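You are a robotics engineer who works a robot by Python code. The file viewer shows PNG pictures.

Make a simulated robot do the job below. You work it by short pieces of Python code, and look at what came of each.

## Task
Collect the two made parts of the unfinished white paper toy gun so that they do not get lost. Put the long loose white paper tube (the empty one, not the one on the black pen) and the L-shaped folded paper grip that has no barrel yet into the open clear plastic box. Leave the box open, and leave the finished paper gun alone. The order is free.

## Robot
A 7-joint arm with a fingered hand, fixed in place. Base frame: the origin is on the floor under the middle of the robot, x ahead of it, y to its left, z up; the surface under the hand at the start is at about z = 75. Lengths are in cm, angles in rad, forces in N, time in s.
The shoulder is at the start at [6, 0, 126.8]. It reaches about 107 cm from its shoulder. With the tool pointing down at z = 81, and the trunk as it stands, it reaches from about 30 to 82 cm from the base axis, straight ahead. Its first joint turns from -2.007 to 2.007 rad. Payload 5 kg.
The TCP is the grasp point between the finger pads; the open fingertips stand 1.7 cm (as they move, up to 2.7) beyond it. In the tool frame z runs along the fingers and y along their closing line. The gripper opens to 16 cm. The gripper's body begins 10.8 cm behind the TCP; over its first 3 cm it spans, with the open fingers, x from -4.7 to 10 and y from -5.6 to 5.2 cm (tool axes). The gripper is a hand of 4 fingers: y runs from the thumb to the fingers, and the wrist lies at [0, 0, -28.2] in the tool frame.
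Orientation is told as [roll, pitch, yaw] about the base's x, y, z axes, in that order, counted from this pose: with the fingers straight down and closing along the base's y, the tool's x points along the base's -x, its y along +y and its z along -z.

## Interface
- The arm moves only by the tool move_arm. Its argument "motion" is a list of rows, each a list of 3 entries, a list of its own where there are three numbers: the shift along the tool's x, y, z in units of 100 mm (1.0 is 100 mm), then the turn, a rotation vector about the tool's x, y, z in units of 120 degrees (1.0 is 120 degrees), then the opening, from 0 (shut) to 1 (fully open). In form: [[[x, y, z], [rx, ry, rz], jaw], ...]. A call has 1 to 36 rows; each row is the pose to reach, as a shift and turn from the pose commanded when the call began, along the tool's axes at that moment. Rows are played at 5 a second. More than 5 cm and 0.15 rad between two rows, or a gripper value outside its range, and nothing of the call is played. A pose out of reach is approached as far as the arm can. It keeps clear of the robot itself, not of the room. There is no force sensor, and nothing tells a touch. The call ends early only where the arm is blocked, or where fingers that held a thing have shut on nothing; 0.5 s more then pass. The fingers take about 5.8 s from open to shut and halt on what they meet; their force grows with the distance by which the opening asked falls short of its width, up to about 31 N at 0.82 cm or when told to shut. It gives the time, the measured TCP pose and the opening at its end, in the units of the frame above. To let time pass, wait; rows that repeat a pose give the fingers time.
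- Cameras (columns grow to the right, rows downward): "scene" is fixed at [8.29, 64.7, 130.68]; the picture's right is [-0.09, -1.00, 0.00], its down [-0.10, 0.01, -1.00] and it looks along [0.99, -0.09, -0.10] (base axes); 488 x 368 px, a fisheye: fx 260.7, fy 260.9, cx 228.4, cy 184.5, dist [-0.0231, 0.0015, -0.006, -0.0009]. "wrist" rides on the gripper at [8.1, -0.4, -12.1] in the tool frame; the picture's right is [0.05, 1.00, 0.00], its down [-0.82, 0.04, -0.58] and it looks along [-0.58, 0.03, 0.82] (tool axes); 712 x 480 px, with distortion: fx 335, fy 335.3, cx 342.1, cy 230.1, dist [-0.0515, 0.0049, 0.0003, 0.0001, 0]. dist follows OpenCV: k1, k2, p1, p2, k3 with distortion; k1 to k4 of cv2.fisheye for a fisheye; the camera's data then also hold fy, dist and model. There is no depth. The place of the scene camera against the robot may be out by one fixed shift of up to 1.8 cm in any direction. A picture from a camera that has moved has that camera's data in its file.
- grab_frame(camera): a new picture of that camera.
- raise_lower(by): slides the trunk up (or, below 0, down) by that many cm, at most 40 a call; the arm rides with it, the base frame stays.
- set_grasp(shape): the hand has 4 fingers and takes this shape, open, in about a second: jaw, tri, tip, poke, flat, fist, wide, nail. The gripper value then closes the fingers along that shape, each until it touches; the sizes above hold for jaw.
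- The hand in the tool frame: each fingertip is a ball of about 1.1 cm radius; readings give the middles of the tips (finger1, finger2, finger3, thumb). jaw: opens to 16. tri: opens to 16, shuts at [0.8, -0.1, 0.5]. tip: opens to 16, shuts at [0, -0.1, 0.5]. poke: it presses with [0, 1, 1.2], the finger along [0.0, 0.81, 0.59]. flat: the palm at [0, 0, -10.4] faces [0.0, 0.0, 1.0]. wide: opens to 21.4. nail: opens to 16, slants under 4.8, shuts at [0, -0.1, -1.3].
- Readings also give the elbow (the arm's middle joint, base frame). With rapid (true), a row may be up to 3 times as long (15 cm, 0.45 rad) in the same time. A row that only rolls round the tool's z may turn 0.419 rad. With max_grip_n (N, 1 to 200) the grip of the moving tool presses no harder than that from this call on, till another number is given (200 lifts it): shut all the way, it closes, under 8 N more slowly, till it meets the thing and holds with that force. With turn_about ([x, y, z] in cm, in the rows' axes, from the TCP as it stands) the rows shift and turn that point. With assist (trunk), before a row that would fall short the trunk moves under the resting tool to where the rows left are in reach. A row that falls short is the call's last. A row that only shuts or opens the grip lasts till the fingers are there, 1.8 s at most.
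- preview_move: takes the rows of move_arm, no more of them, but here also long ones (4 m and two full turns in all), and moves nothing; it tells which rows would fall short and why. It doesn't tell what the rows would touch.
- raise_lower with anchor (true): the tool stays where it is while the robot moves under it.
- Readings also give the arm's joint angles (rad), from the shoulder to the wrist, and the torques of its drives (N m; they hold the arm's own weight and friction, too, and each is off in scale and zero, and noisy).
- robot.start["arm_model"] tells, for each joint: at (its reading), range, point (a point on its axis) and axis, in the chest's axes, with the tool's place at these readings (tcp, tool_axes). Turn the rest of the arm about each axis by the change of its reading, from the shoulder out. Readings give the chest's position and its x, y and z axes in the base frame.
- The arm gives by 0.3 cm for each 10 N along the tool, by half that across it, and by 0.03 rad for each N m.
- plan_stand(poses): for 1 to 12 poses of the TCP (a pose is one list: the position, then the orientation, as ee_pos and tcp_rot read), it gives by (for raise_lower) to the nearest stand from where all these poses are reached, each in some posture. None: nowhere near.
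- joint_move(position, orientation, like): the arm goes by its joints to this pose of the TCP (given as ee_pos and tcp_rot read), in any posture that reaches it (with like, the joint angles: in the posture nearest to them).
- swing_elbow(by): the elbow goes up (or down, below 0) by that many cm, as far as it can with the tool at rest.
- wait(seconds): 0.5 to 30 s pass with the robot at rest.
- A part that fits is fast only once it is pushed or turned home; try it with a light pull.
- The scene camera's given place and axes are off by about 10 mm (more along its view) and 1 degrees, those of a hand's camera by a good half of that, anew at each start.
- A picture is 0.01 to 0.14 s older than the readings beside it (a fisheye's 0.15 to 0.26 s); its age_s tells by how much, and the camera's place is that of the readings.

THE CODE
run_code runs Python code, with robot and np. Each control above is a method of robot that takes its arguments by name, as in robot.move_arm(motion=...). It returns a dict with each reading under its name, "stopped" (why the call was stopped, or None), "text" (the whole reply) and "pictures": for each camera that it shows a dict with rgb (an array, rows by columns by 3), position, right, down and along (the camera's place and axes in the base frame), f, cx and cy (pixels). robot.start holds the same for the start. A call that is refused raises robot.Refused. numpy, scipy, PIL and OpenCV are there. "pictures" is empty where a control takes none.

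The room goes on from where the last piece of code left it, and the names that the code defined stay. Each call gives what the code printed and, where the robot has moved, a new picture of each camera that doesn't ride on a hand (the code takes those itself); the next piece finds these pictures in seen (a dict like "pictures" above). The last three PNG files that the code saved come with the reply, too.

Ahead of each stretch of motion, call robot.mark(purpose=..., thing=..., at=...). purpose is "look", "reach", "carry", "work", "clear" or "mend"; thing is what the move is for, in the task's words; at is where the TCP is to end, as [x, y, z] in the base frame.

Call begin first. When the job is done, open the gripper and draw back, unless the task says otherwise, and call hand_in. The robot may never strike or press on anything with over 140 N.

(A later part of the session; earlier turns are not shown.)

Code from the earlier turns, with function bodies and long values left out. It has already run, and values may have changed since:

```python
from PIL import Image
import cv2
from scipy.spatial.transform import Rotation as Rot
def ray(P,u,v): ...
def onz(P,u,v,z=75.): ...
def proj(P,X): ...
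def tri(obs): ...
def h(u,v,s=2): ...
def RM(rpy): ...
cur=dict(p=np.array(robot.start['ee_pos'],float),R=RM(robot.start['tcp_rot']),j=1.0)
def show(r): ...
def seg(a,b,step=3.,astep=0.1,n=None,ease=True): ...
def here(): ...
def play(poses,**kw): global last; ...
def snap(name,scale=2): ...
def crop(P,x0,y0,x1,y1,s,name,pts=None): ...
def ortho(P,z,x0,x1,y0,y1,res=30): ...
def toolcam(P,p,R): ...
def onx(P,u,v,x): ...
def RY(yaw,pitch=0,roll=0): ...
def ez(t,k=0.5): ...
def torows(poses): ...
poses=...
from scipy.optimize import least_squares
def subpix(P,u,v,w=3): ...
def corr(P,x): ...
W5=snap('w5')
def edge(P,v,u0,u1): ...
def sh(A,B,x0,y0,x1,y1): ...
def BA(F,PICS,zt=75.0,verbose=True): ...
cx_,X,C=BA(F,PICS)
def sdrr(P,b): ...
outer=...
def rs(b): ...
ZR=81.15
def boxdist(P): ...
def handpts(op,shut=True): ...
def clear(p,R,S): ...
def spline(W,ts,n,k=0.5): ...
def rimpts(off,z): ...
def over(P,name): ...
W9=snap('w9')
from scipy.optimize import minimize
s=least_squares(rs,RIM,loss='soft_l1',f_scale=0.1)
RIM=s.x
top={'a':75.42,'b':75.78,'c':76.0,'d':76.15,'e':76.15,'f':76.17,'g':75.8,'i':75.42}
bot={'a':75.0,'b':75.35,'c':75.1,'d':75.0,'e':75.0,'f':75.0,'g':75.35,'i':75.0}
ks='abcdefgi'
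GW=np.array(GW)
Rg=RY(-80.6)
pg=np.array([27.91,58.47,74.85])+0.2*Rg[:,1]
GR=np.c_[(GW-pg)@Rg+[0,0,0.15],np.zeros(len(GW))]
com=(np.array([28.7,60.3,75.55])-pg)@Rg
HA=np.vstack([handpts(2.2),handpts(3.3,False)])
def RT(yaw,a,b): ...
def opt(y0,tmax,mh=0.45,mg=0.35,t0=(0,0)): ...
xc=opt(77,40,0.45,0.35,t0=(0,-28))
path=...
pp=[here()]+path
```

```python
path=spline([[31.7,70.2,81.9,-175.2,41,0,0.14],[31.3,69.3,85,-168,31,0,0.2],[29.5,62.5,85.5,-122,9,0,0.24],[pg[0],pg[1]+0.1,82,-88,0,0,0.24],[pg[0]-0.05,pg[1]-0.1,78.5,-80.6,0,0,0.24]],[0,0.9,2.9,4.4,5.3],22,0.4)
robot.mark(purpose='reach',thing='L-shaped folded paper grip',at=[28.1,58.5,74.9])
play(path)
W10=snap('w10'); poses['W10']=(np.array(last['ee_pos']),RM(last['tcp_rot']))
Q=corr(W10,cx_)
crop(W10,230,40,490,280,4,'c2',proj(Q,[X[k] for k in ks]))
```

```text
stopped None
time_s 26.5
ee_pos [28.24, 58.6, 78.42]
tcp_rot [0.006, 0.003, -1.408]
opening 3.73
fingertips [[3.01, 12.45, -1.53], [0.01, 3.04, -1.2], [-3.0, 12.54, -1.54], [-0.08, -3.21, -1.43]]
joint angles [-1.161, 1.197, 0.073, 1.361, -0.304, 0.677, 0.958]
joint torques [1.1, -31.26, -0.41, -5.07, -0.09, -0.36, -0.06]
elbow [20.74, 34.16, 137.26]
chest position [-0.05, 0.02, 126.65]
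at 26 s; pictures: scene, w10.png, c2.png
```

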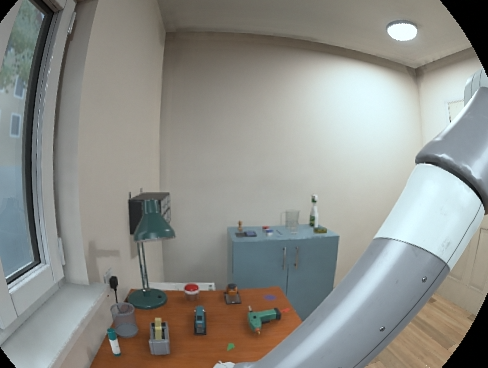

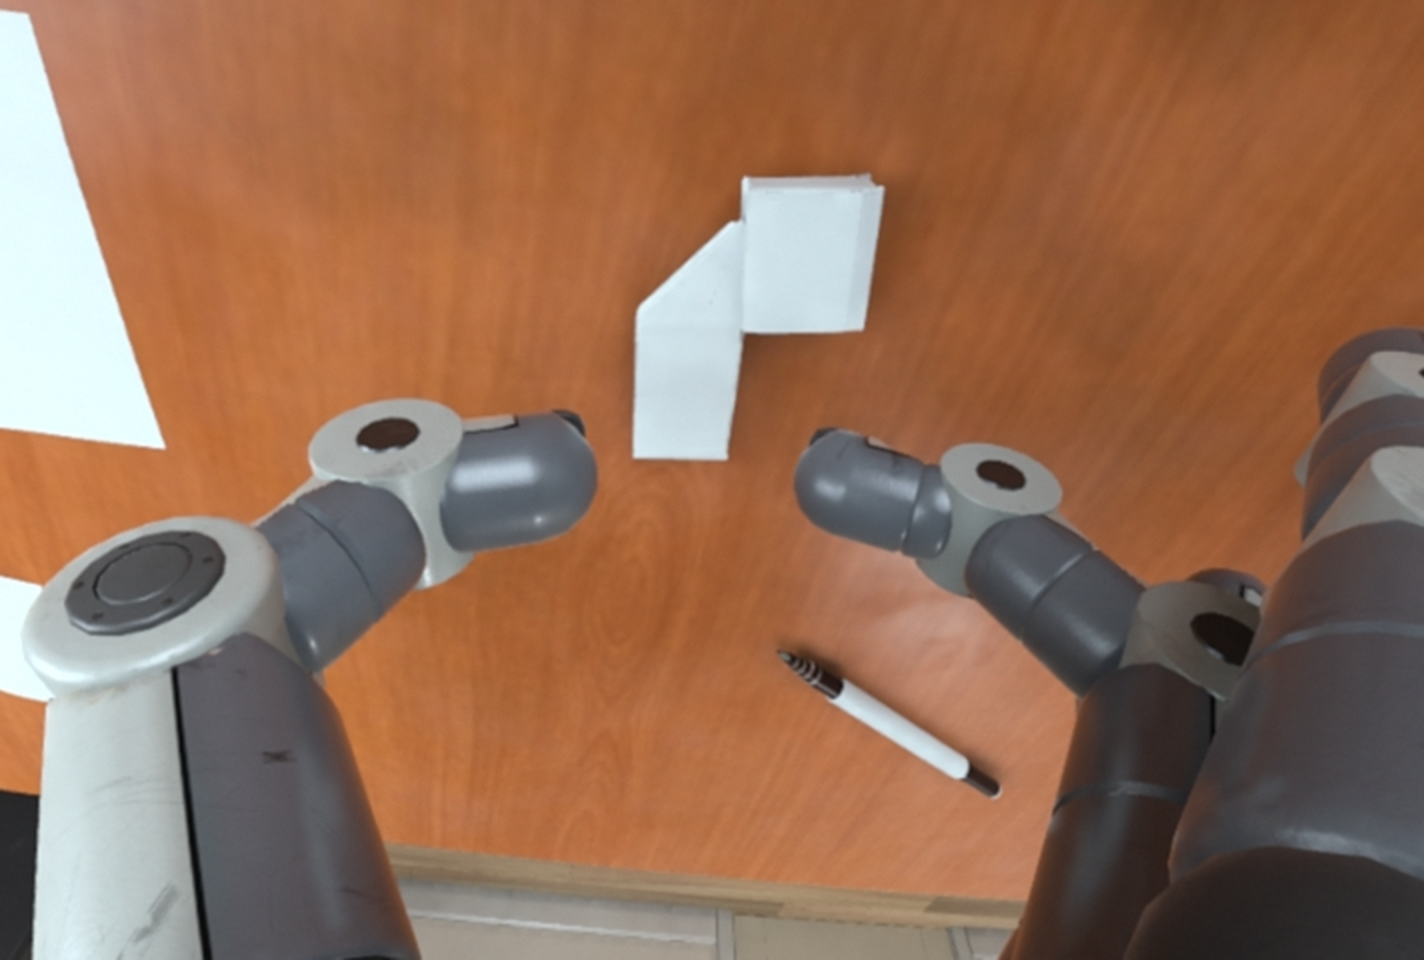

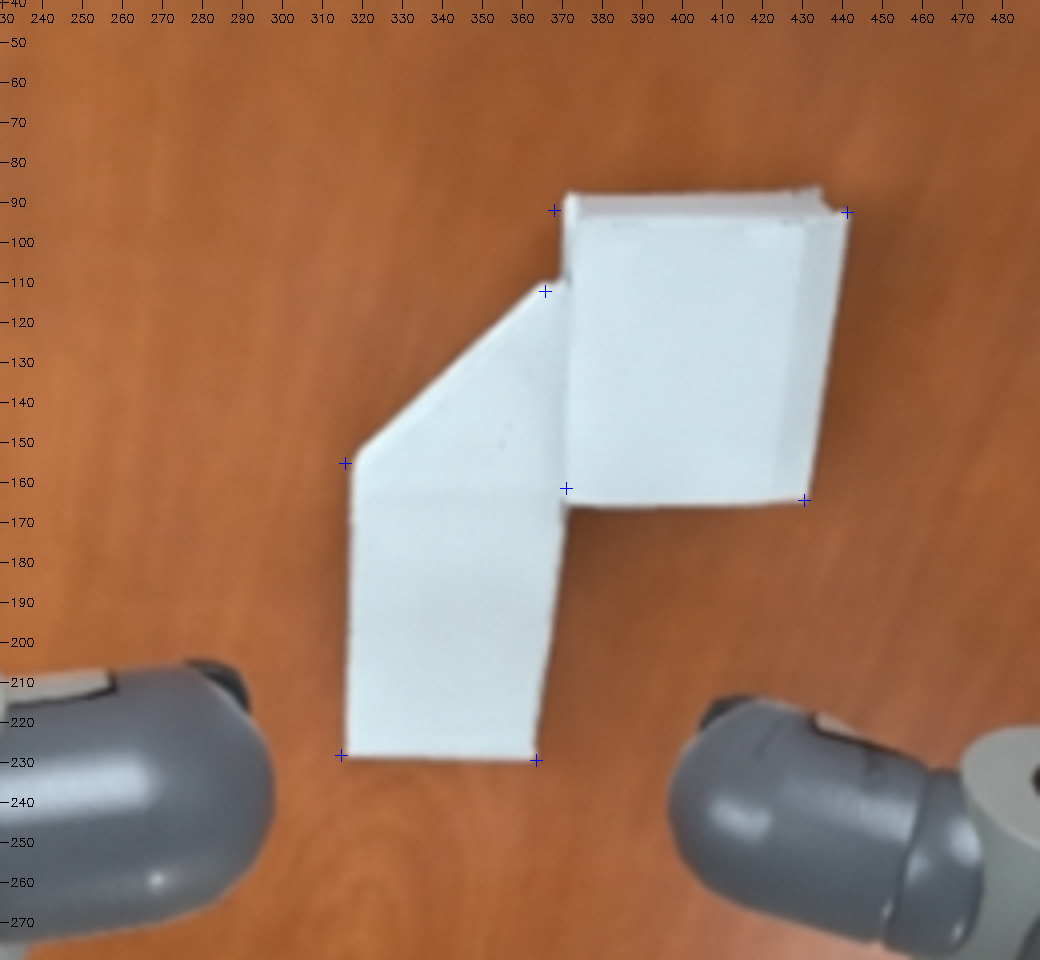

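```python
play(seg(here(),(np.array([27.98,58.3,74.87]),Rg,0.24),n=5))
W11=snap('w11'); poses['W11']=(np.array(last['ee_pos']),RM(last['tcp_rot']))
crop(W11,230,70,490,310,4,'c2')
```

```text
stopped None
time_s 27.8
ee_pos [27.98, 58.42, 74.93]
tcp_rot [0.006, 0.003, -1.408]
opening 3.77
fingertips [[3.01, 12.45, -1.53], [0.01, 3.04, -1.2], [-3.0, 12.54, -1.54], [-0.08, -3.21, -1.43]]
joint angles [-1.166, 1.272, 0.068, 1.312, -0.295, 0.646, 0.969]
joint torques [0.94, -29.64, -0.36, -6.07, -0.06, -0.51, -0.18]
elbow [20.7, 35.26, 134.03]
chest position [-0.06, -0.01, 126.66]
at 28 s; pictures: scene, w11.png, c2.png
```

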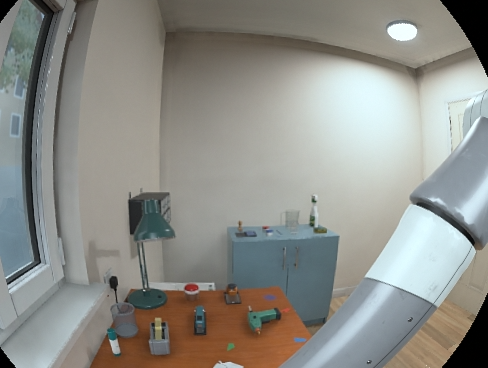

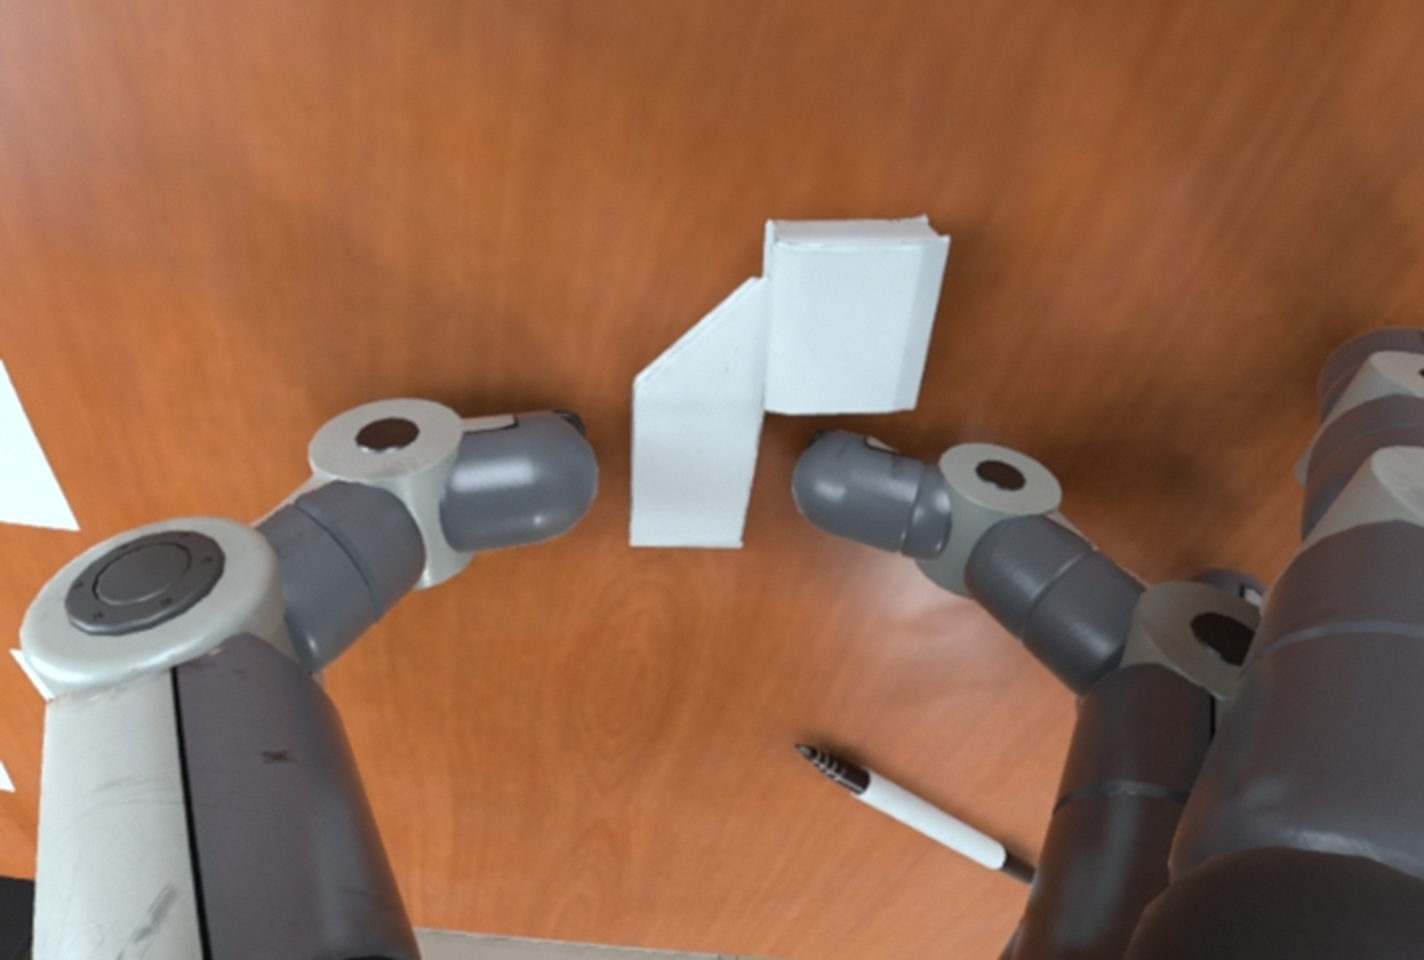

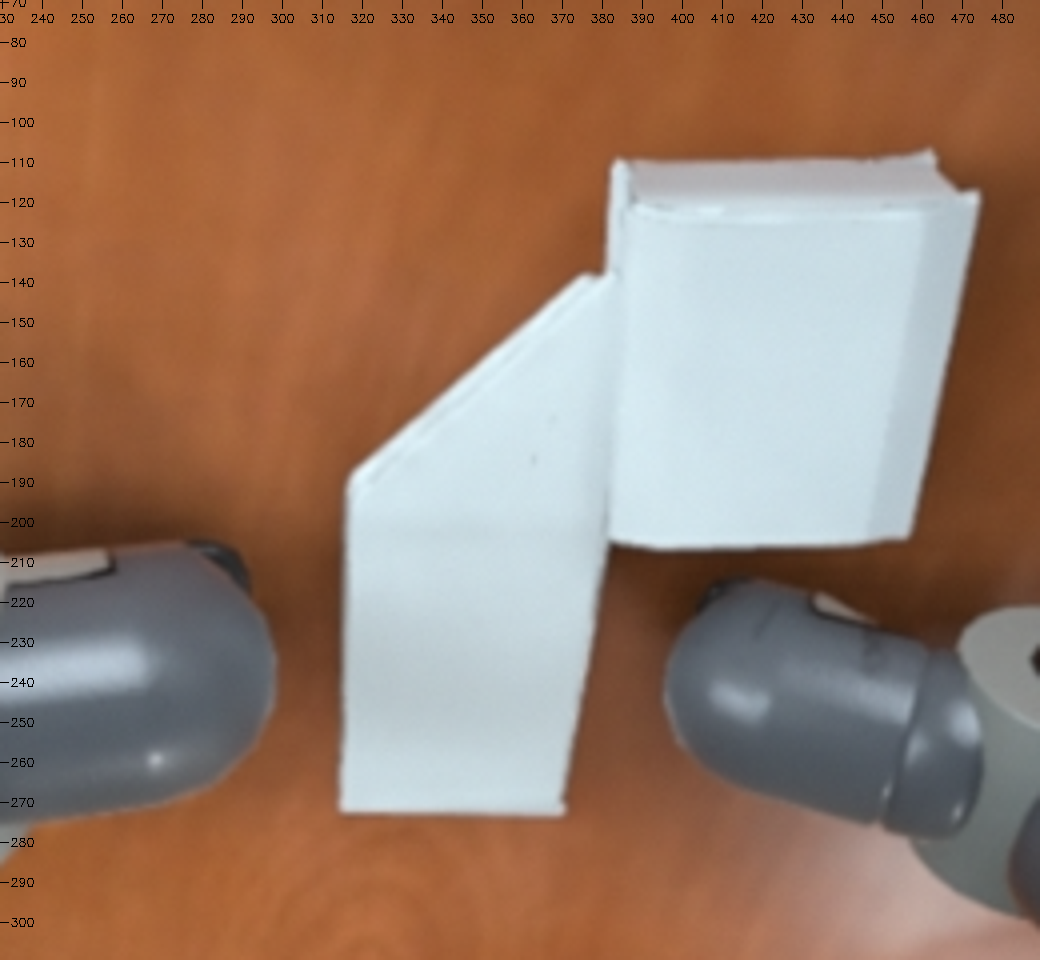

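```python
pp=np.array([28.05,58.3,74.78])
play([(pp,Rg,0.24),(pp,Rg,0.0)],max_grip_n=3.5)
W12=snap('w12'); poses['W12']=(np.array(last['ee_pos']),RM(last['tcp_rot']))
crop(W12,230,70,490,310,4,'c2')
```

```text
stopped None
time_s 29.6
ee_pos [28.32, 58.46, 74.96]
tcp_rot [0.013, 0.005, -1.411]
opening 1.71
fingertips [[3.05, 11.69, -0.85], [0.06, 1.69, -1.15], [-3.0, 11.73, -0.95], [0.01, -2.37, -1.35]]
joint angles [-1.168, 1.272, 0.063, 1.312, -0.297, 0.641, 0.974]
joint torques [0.06, -27.66, 0.11, -4.45, 0.04, 0.05, -0.22]
elbow [20.62, 35.07, 134.3]
chest position [-0.07, -0.01, 126.66]
at 30 s; pictures: scene, w12.png, c2.png
```

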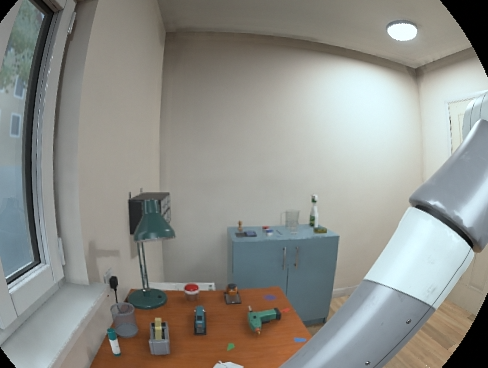

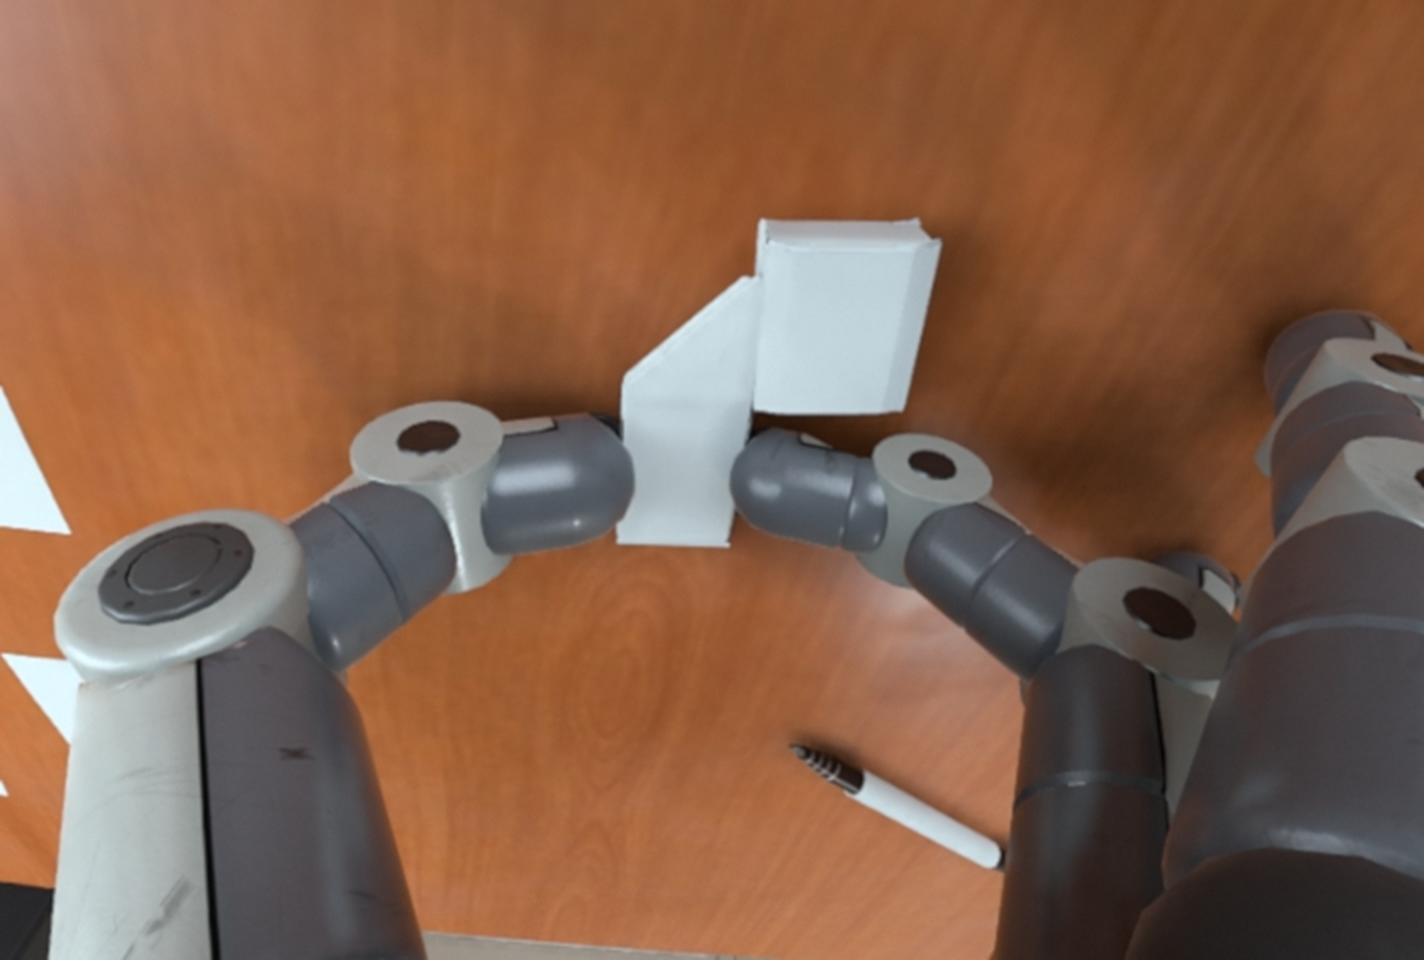

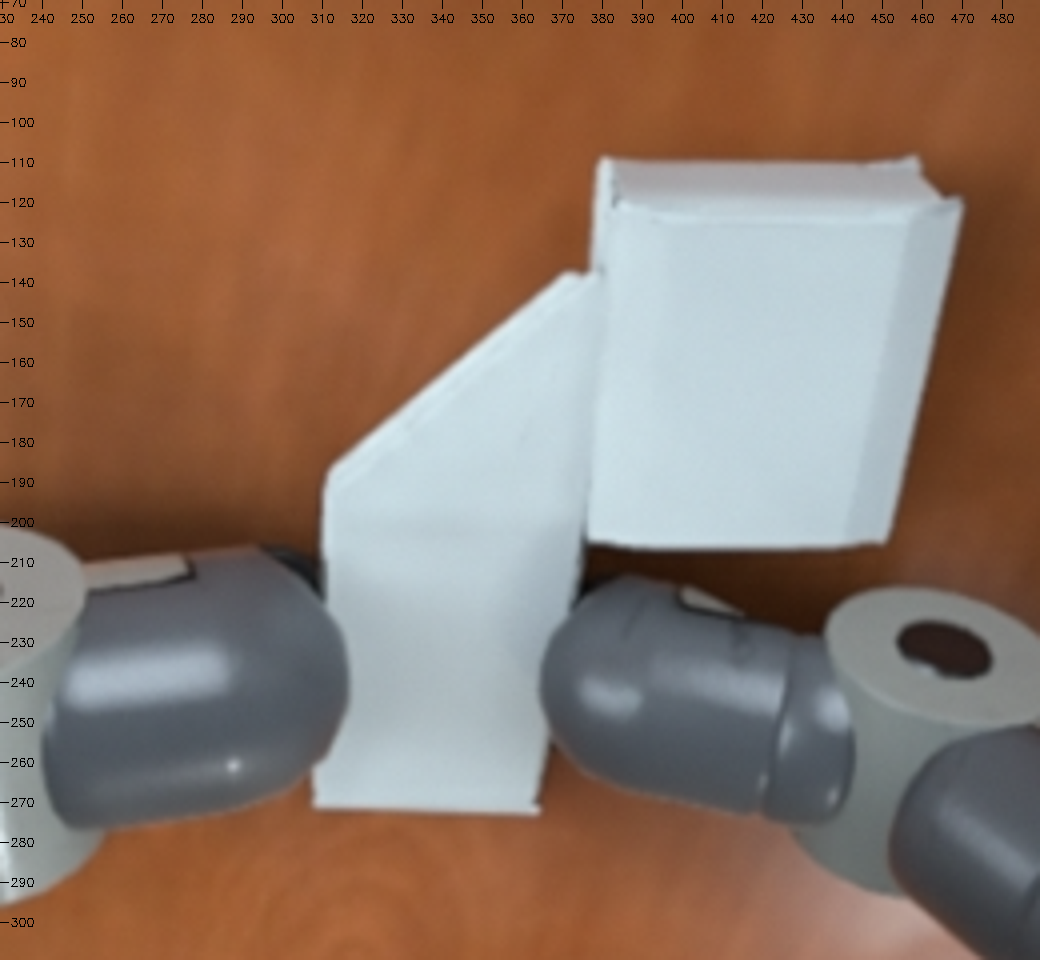

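```python
robot.mark(purpose='carry',thing='L-shaped folded paper grip',at=[29.7,73.4,79.2])
play([(pp+[0,0,dz],Rg,0.0) for dz in [0.4,1.0,1.8,2.6,3.4]])
W13=snap('w13'); poses['W13']=(np.array(last['ee_pos']),RM(last['tcp_rot']))
crop(W13,230,70,490,310,4,'c2')
```

```text
stopped stopped in row 5: the held thing left the tool; the commanded pose is now the measured one
time_s 31.3
ee_pos [28.14, 58.45, 78.05]
tcp_rot [0.005, 0.002, -1.408]
opening 0.29
fingertips [[3.02, 12.29, -1.39], [0.05, 0.86, -1.21], [-3.02, 12.35, -1.38], [0.05, -1.65, -1.34]]
joint angles [-1.147, 1.204, 0.093, 1.363, -0.339, 0.668, 0.986]
joint torques [1.31, -31.13, -0.82, -5.33, -0.17, -0.24, -0.22]
elbow [21.11, 34.4, 137.0]
chest position [0.12, 0.1, 126.76]
time_s: 31.3
ee_pos: [28.14, 58.45, 78.05]
tcp_rot: [0.005, 0.002, -1.408]
opening: 0.29
shape: nail
fingertips: [[3.02, 12.29, -1.39], [0.05, 0.86, -1.21], [-3.02, 12.35, -1.38], [0.05, -1.65, -1.34]]
joint angles: [-1.147, 1.204, 0.093, 1.363, -0.339, 0.668, 0.986]
joint torques: [1.31, -31.13, -0.82, -5.33, -0.17, -0.24, -0.22]
elbow: [21.11, 34.4, 137.0]
joints allow a turn about the tool's z of: [2.967, -4.363]
trunk travel left (down, up): [-87.7, 11.3]
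chest position: [0.12, 0.1, 126.76]
chest axes: [[1.0, 0.0, -0.0001], [0.0, 1.0, -0.0003], [0.0001, 0.0003, 1.0]]
stopped in row 5: the held thing left the tool; the commanded pose is now the measured one
at 31 s; pictures: scene, w13.png, c2.png
```

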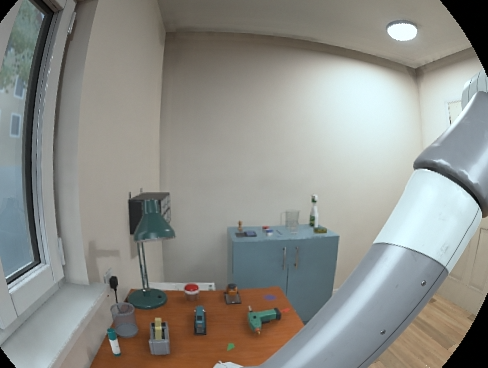

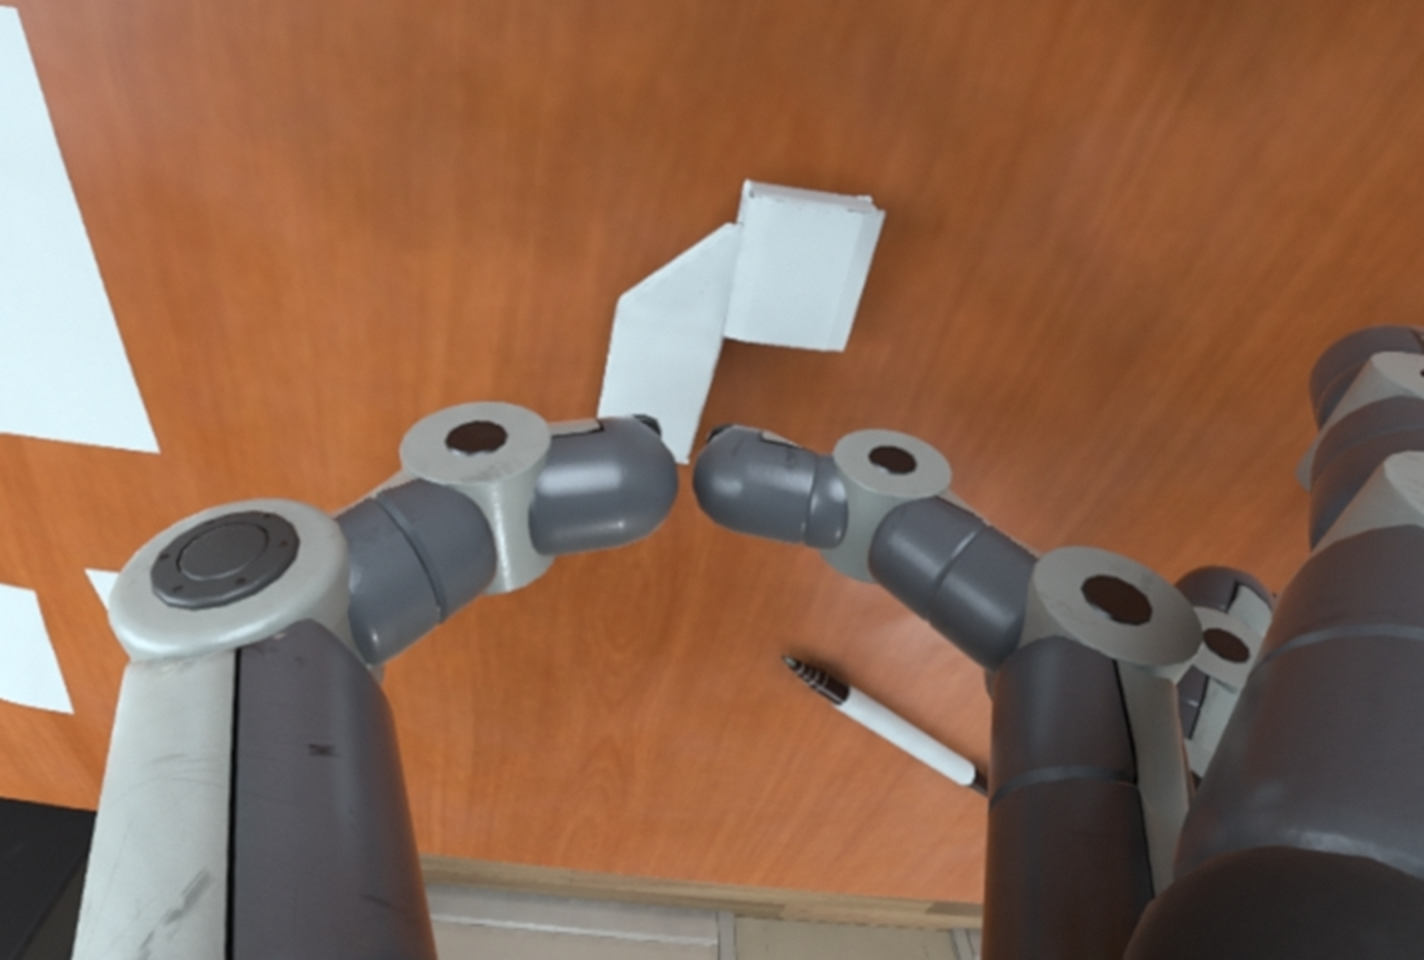

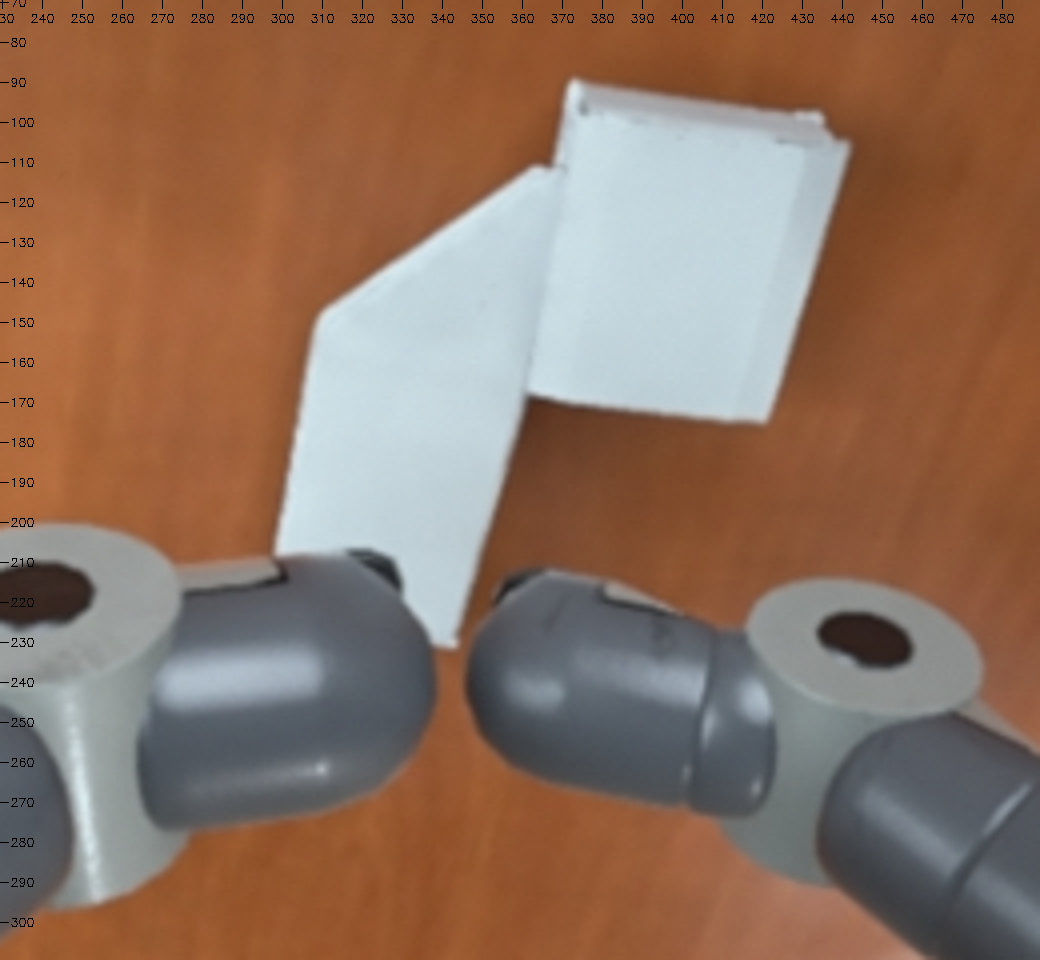

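```python
cur['p']=np.array(last['ee_pos'],float);cur['R']=RM(last['tcp_rot'])
Q13=corr(W13,cx_);Q11=corr(W11,cx_);Q10=corr(W10,cx_);Q5=corr(W5,cx_)
print('d',tri([(Q11,387,121),(Q5,327,404),(C['W1'],359.7,156.8)]))
print('c',tri([(Q11,379,142),(Q5,346,402.3),(C['W1'],353.7,157.5)]))
print('e',tri([(Q11,474.5,117.5),(Q5,317.3,378.5),(C['W1'],364.8,182.3)]))
print('e bottom',tri([(Q11,463,107),(Q5,318,361)]))
print('f',tri([(Q11,457.5,204),(Q5,371.5,373.5),(C['W1'],337.5,187)]))
print('b',tri([(Q11,316.5,193),(Q5,379,410),(C['W1'],332,140.7)]))
print('i',tri([(Q11,370.5,273),(Q5,444,379.5),(C['W1'],297.6,167.5)]))
def enh(P,x0,y0,x1,y1,s):
    g=P['rgb'][y0:y1,x0:x1,2].astype(float); g=np.clip((g-170)/(245-170),0,1)*255
    return cv2.resize(g.astype(np.uint8),None,fx=s,fy=s,interpolation=cv2.INTER_CUBIC)
Image.fromarray(np.hstack([enh(W11,350,100,420,215,8),enh(W13,335,80,405,195,8)])).save('e.png')
N={k:onz(Q13,u,v,z) for k,(u,v,z) in dict(dbot=(372,90,75.1),d=(375,97.5,76.12),e=(442,105,76.14),f=(421.5,175,76.16),gt=(361,168,76.12),c=(366,114,75.95),cb=(363,111,75.55),b=(309.5,150,75.7),i=(343.5,231.5,75.3)).items()}
for k in N: print(k,N[k])
Image.fromarray(ortho(Q13,76.05,24,34,55,66,80)).save('o.png')
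```

```text
d (array([28.01, 63.1 , 76.22]), [0.09460762377954574, 0.00773069594056283, 0.09663446991245658])
c (array([28.07, 62.24, 76.08]), [0.09457857202587633, 0.3006926423097752, 0.21203190288164228])
e (array([30.79, 63.8 , 76.16]), [0.026582232637092706, 0.09479171329261706, 0.11214611394456268])
e bottom (array([30.74, 63.76, 75.  ]), [0.027888973778124576, 0.027888973778117148])
f (array([31.51, 60.74, 76.19]), [0.013310477710149876, 0.037919117815744155, 0.04376486839147189])
b (array([26.4 , 59.8 , 75.72]), [0.03257983551240712, 0.1362129559363075, 0.12201445888273504])
i (array([29.59, 56.02, 75.34]), [0.05054828077858338, 0.04428259015753432, 0.05447240578177578])
dbot [28.04 63.08 75.1 ]
d [28.09 63.04 76.12]
e [30.78 63.36 76.14]
f [31.03 60.26 76.16]
gt [28.29 59.98 76.12]
c [27.93 62.29 75.95]
cb [27.83 62.28 75.55]
b [25.92 60.16 75.7 ]
i [28.42 55.85 75.3 ]
at 31 s; pictures: e.png, o.png
```

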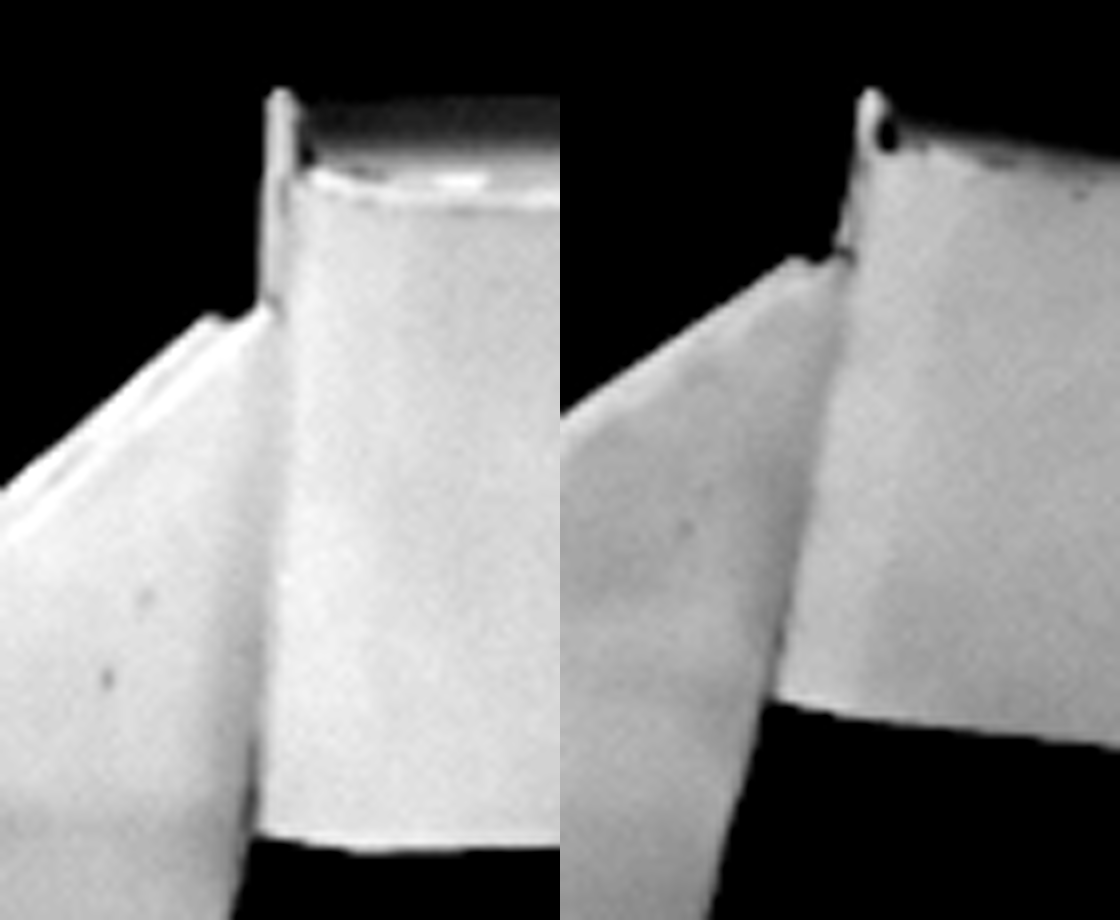

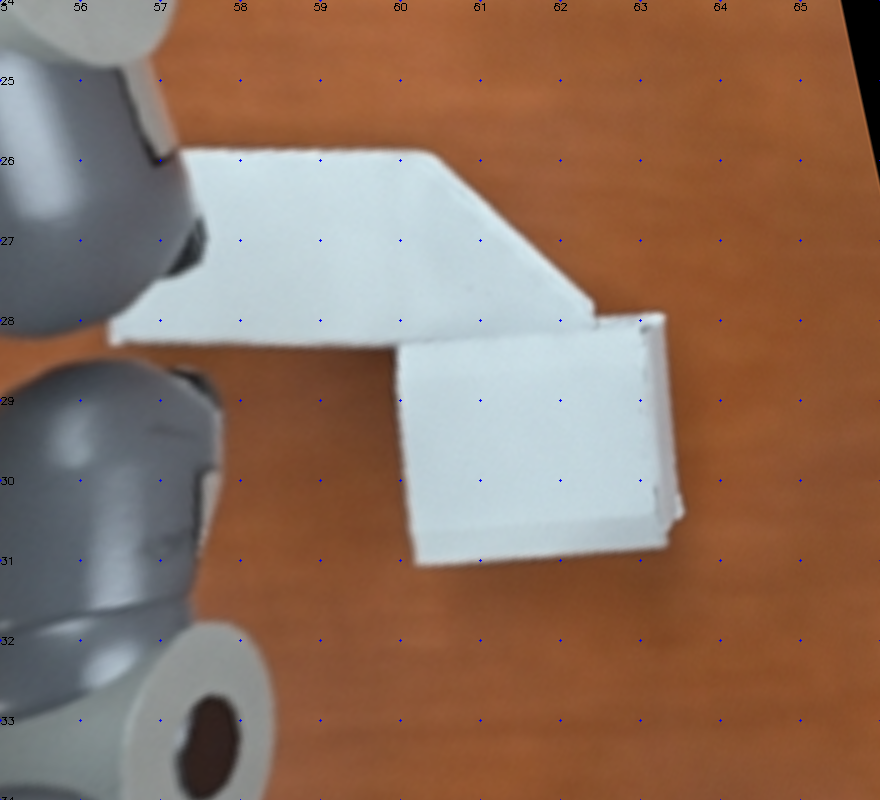

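```python
Rg2=RY(-96);pg2=np.array([29.68,62.68,74.87])
print(clear(pg2,Rg2,handpts(4.2,False)),clear(pg2,Rg2,handpts(2.6)))
robot.mark(purpose='mend',thing='L-shaped folded paper grip',at=pg2.tolist())
cur['j']=0.02
path=seg(here(),(pg2+[-0.05,-0.05,2.3],Rg2,0.27),n=8)
path=[(p,R,min(0.27,0.06+0.04*i)) for i,(p,R,j) in enumerate(path)]
play(path)
W14=snap('w14'); poses['W14']=(np.array(last['ee_pos']),RM(last['tcp_rot']))
def topview(P,pose,tips,name,z=76.1):
    a=ortho(corr(P,cx_),z,23,35,55,67,70)
    for t,r in zip(np.array(tips)[[1,3]],[1.1,1.25]):
        w=pose[0]+pose[1]@t; print('tip',w)
        cv2.circle(a,(int((w[1]-55)*70),int((w[0]-23)*70)),int(r*70),(0,255,0),1)
    Image.fromarray(a).save(name+'.png')
topview(W14,poses['W14'],last['fingertips'],'o')
```

```text
(np.float64(2.4013111635817603), np.float64(74.92)) (np.float64(2.2100250315328753), np.float64(74.17))
stopped None
time_s 33.4
ee_pos [29.63, 62.53, 77.25]
tcp_rot [0.001, -0.006, -1.675]
opening 4.6
fingertips [[3.1, 12.5, -1.56], [-0.03, 3.21, -1.22], [-3.02, 12.35, -1.38], [0.03, -3.37, -1.4]]
joint angles [-1.187, 1.316, 0.042, 1.121, -0.279, 0.827, 1.134]
joint torques [1.04, -32.53, -1.79, -6.84, -0.14, -0.42, -0.21]
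elbow [20.2, 35.82, 132.86]
chest position [0.12, 0.1, 126.76]
tip [32.82 62.17 78.47]
tip [26.28 62.92 78.65]
at 33 s; pictures: scene, w14.png, o.png
```

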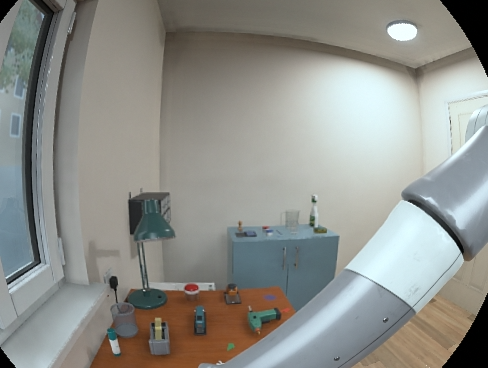

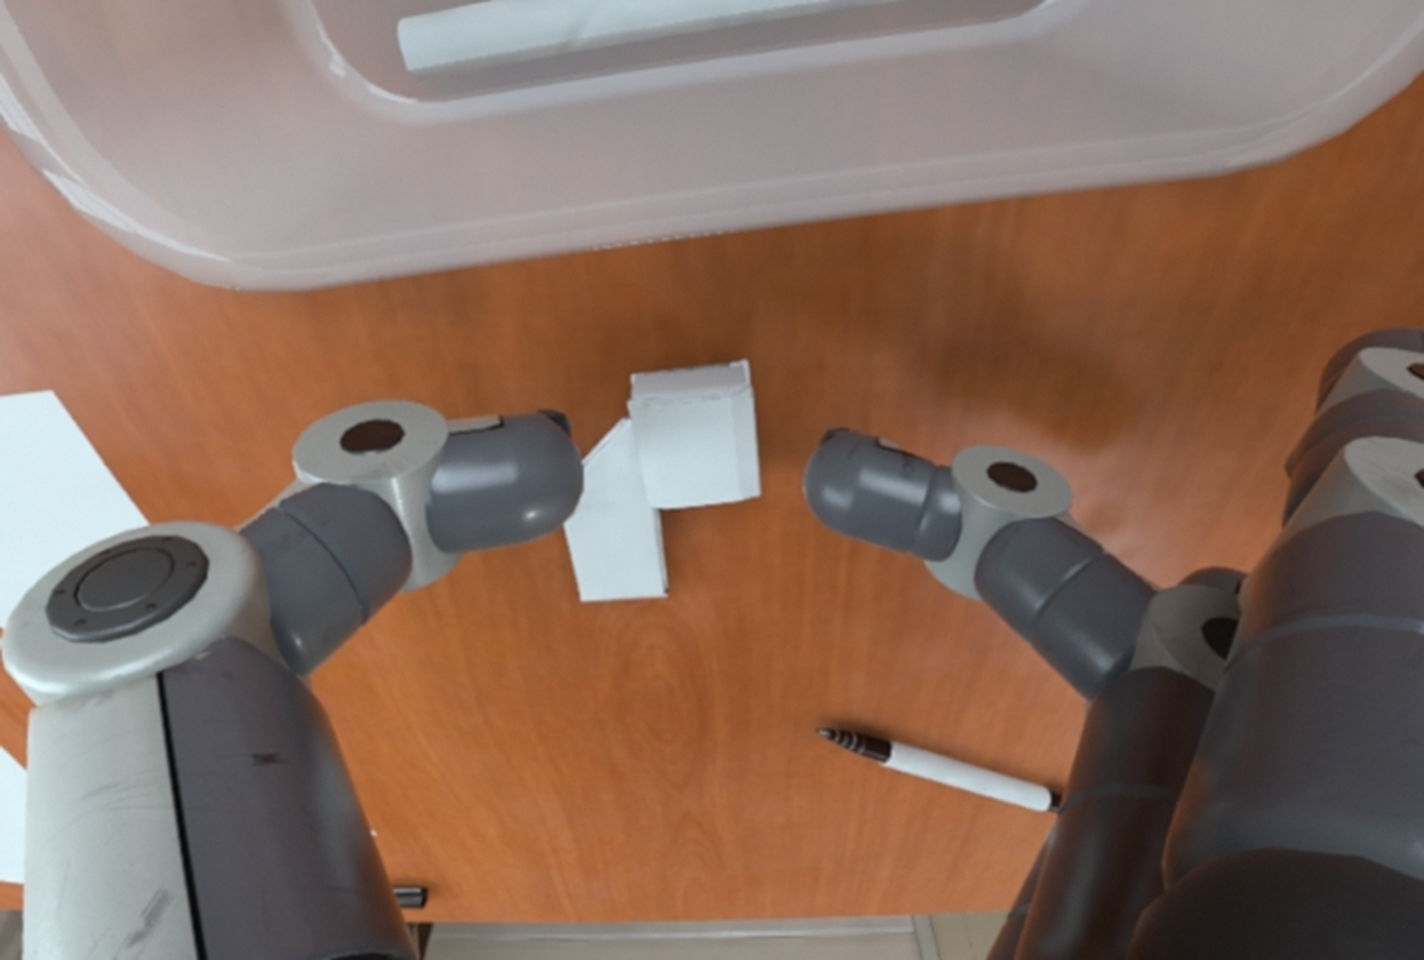

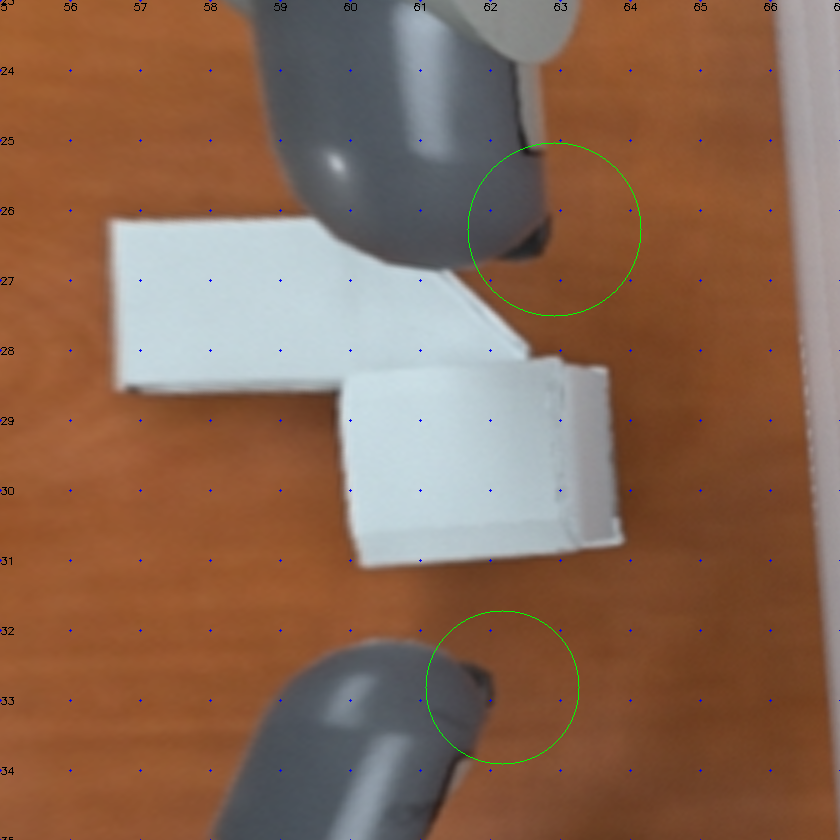

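```python
pp=np.array([29.72,62.72,74.85])
play(seg(here(),(pp,Rg2,0.27),n=4))
W15=snap('w15'); poses['W15']=(np.array(last['ee_pos']),RM(last['tcp_rot']))
topview(W15,poses['W15'],last['fingertips'],'o',76.15)
```

```text
stopped None
time_s 34.6
ee_pos [29.78, 62.64, 74.85]
tcp_rot [0.002, -0.004, -1.673]
opening 4.63
fingertips [[3.1, 12.5, -1.56], [-0.03, 3.21, -1.22], [-3.02, 12.35, -1.38], [0.03, -3.37, -1.4]]
joint angles [-1.187, 1.372, 0.04, 1.072, -0.278, 0.819, 1.134]
joint torques [-0.44, -31.86, -0.54, -7.11, 0.01, -0.29, -0.08]
elbow [20.48, 35.9, 130.75]
chest position [0.12, 0.1, 126.76]
tip [32.97 62.29 76.08]
tip [26.43 63.02 76.24]
at 35 s; pictures: scene, w15.png, o.png
```

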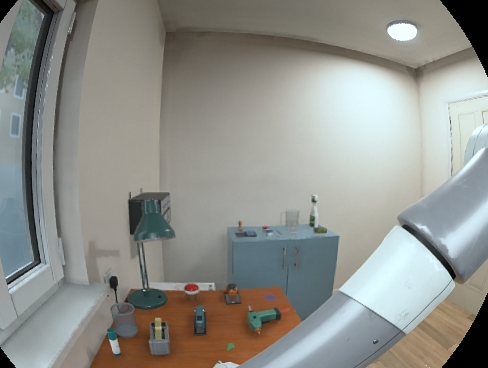

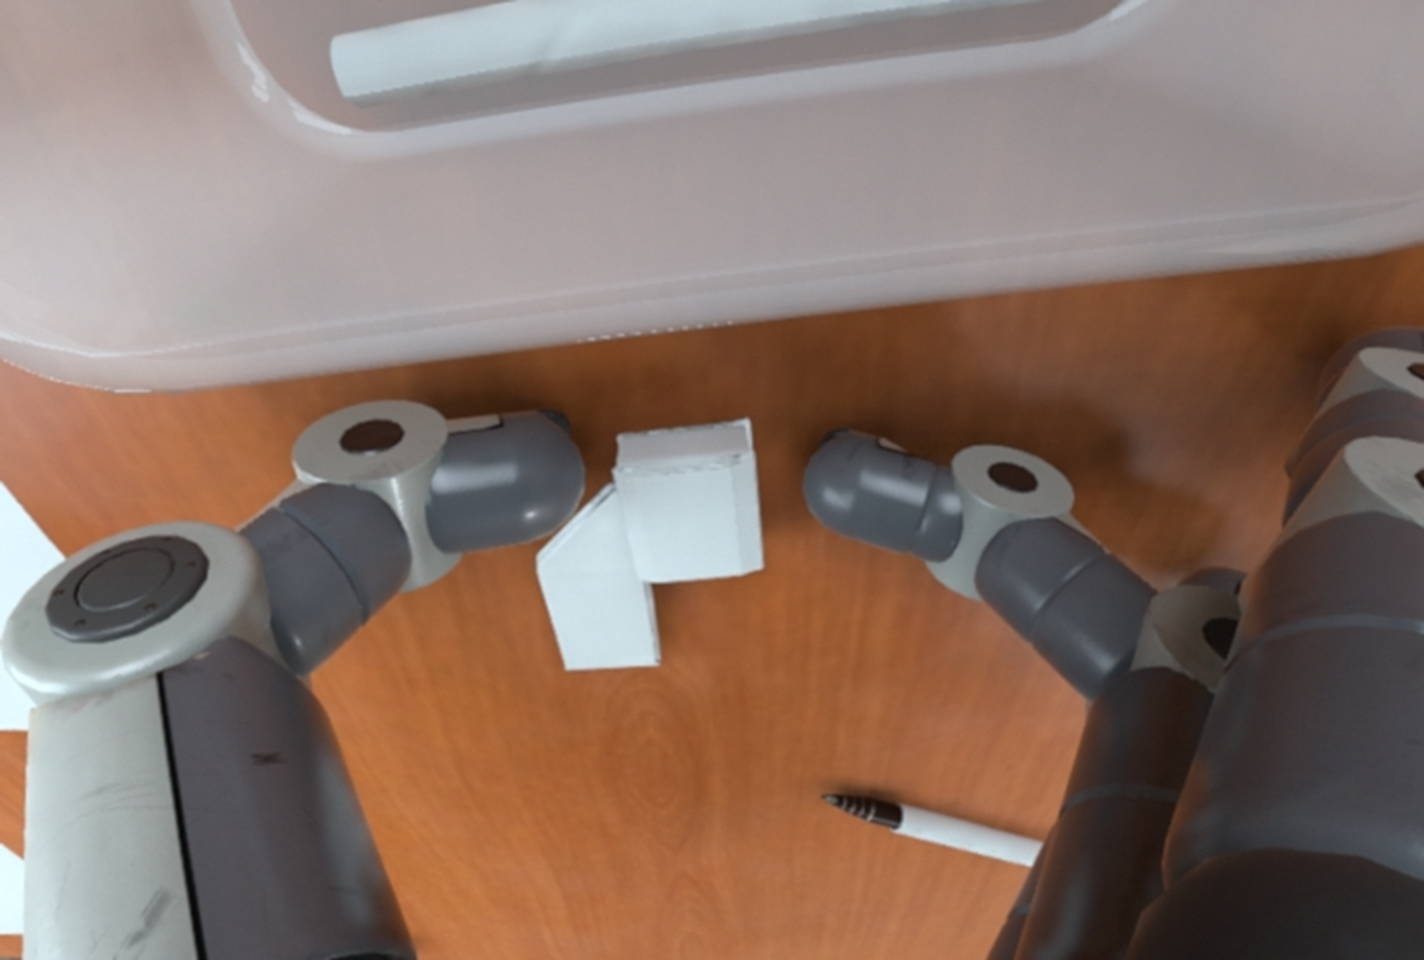

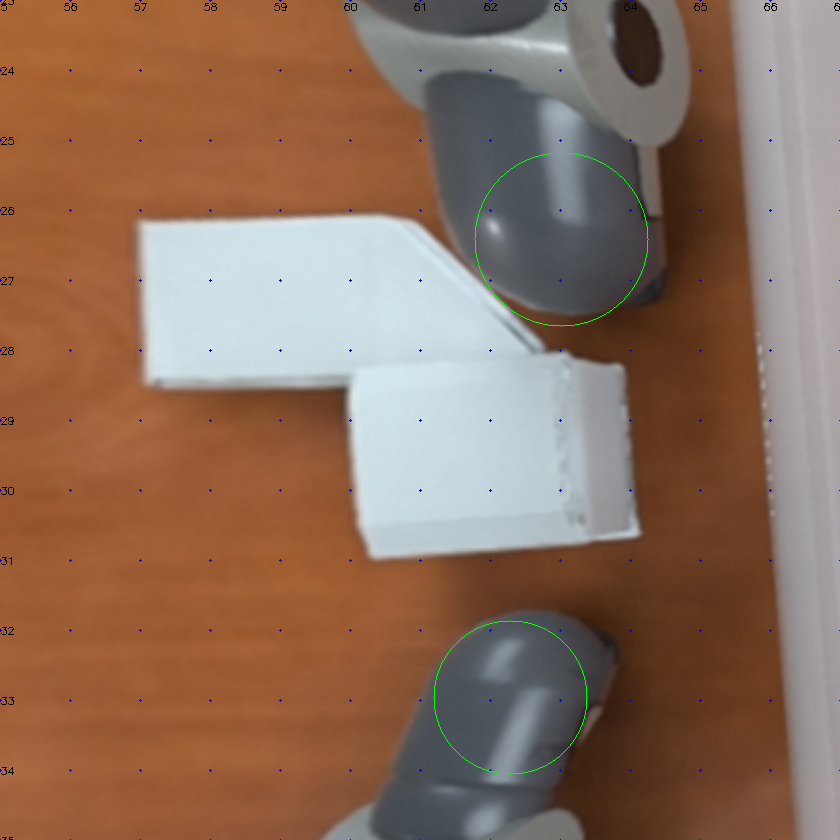

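```python
pp=np.array([29.72,62.58,74.85])
play([(pp,Rg2,0.25),(pp,Rg2,0.0)],max_grip_n=3)
W16=snap('w16'); poses['W16']=(np.array(last['ee_pos']),RM(last['tcp_rot']))
crop(W16,230,160,470,350,5,'c2')
```

```text
stopped None
time_s 36.8
ee_pos [29.76, 62.62, 74.85]
tcp_rot [0.014, -0.001, -1.674]
opening 2.52
fingertips [[2.95, 11.54, -0.56], [0.03, 2.07, -1.2], [-2.99, 11.56, -0.68], [-0.02, -2.65, -1.46]]
joint angles [-1.196, 1.363, 0.031, 1.084, -0.279, 0.806, 1.148]
joint torques [0.88, -30.61, -0.23, -5.4, 0.2, -0.16, -0.22]
elbow [20.03, 36.2, 131.0]
chest position [0.11, 0.07, 126.76]
at 37 s; pictures: scene, w16.png, c2.png
```

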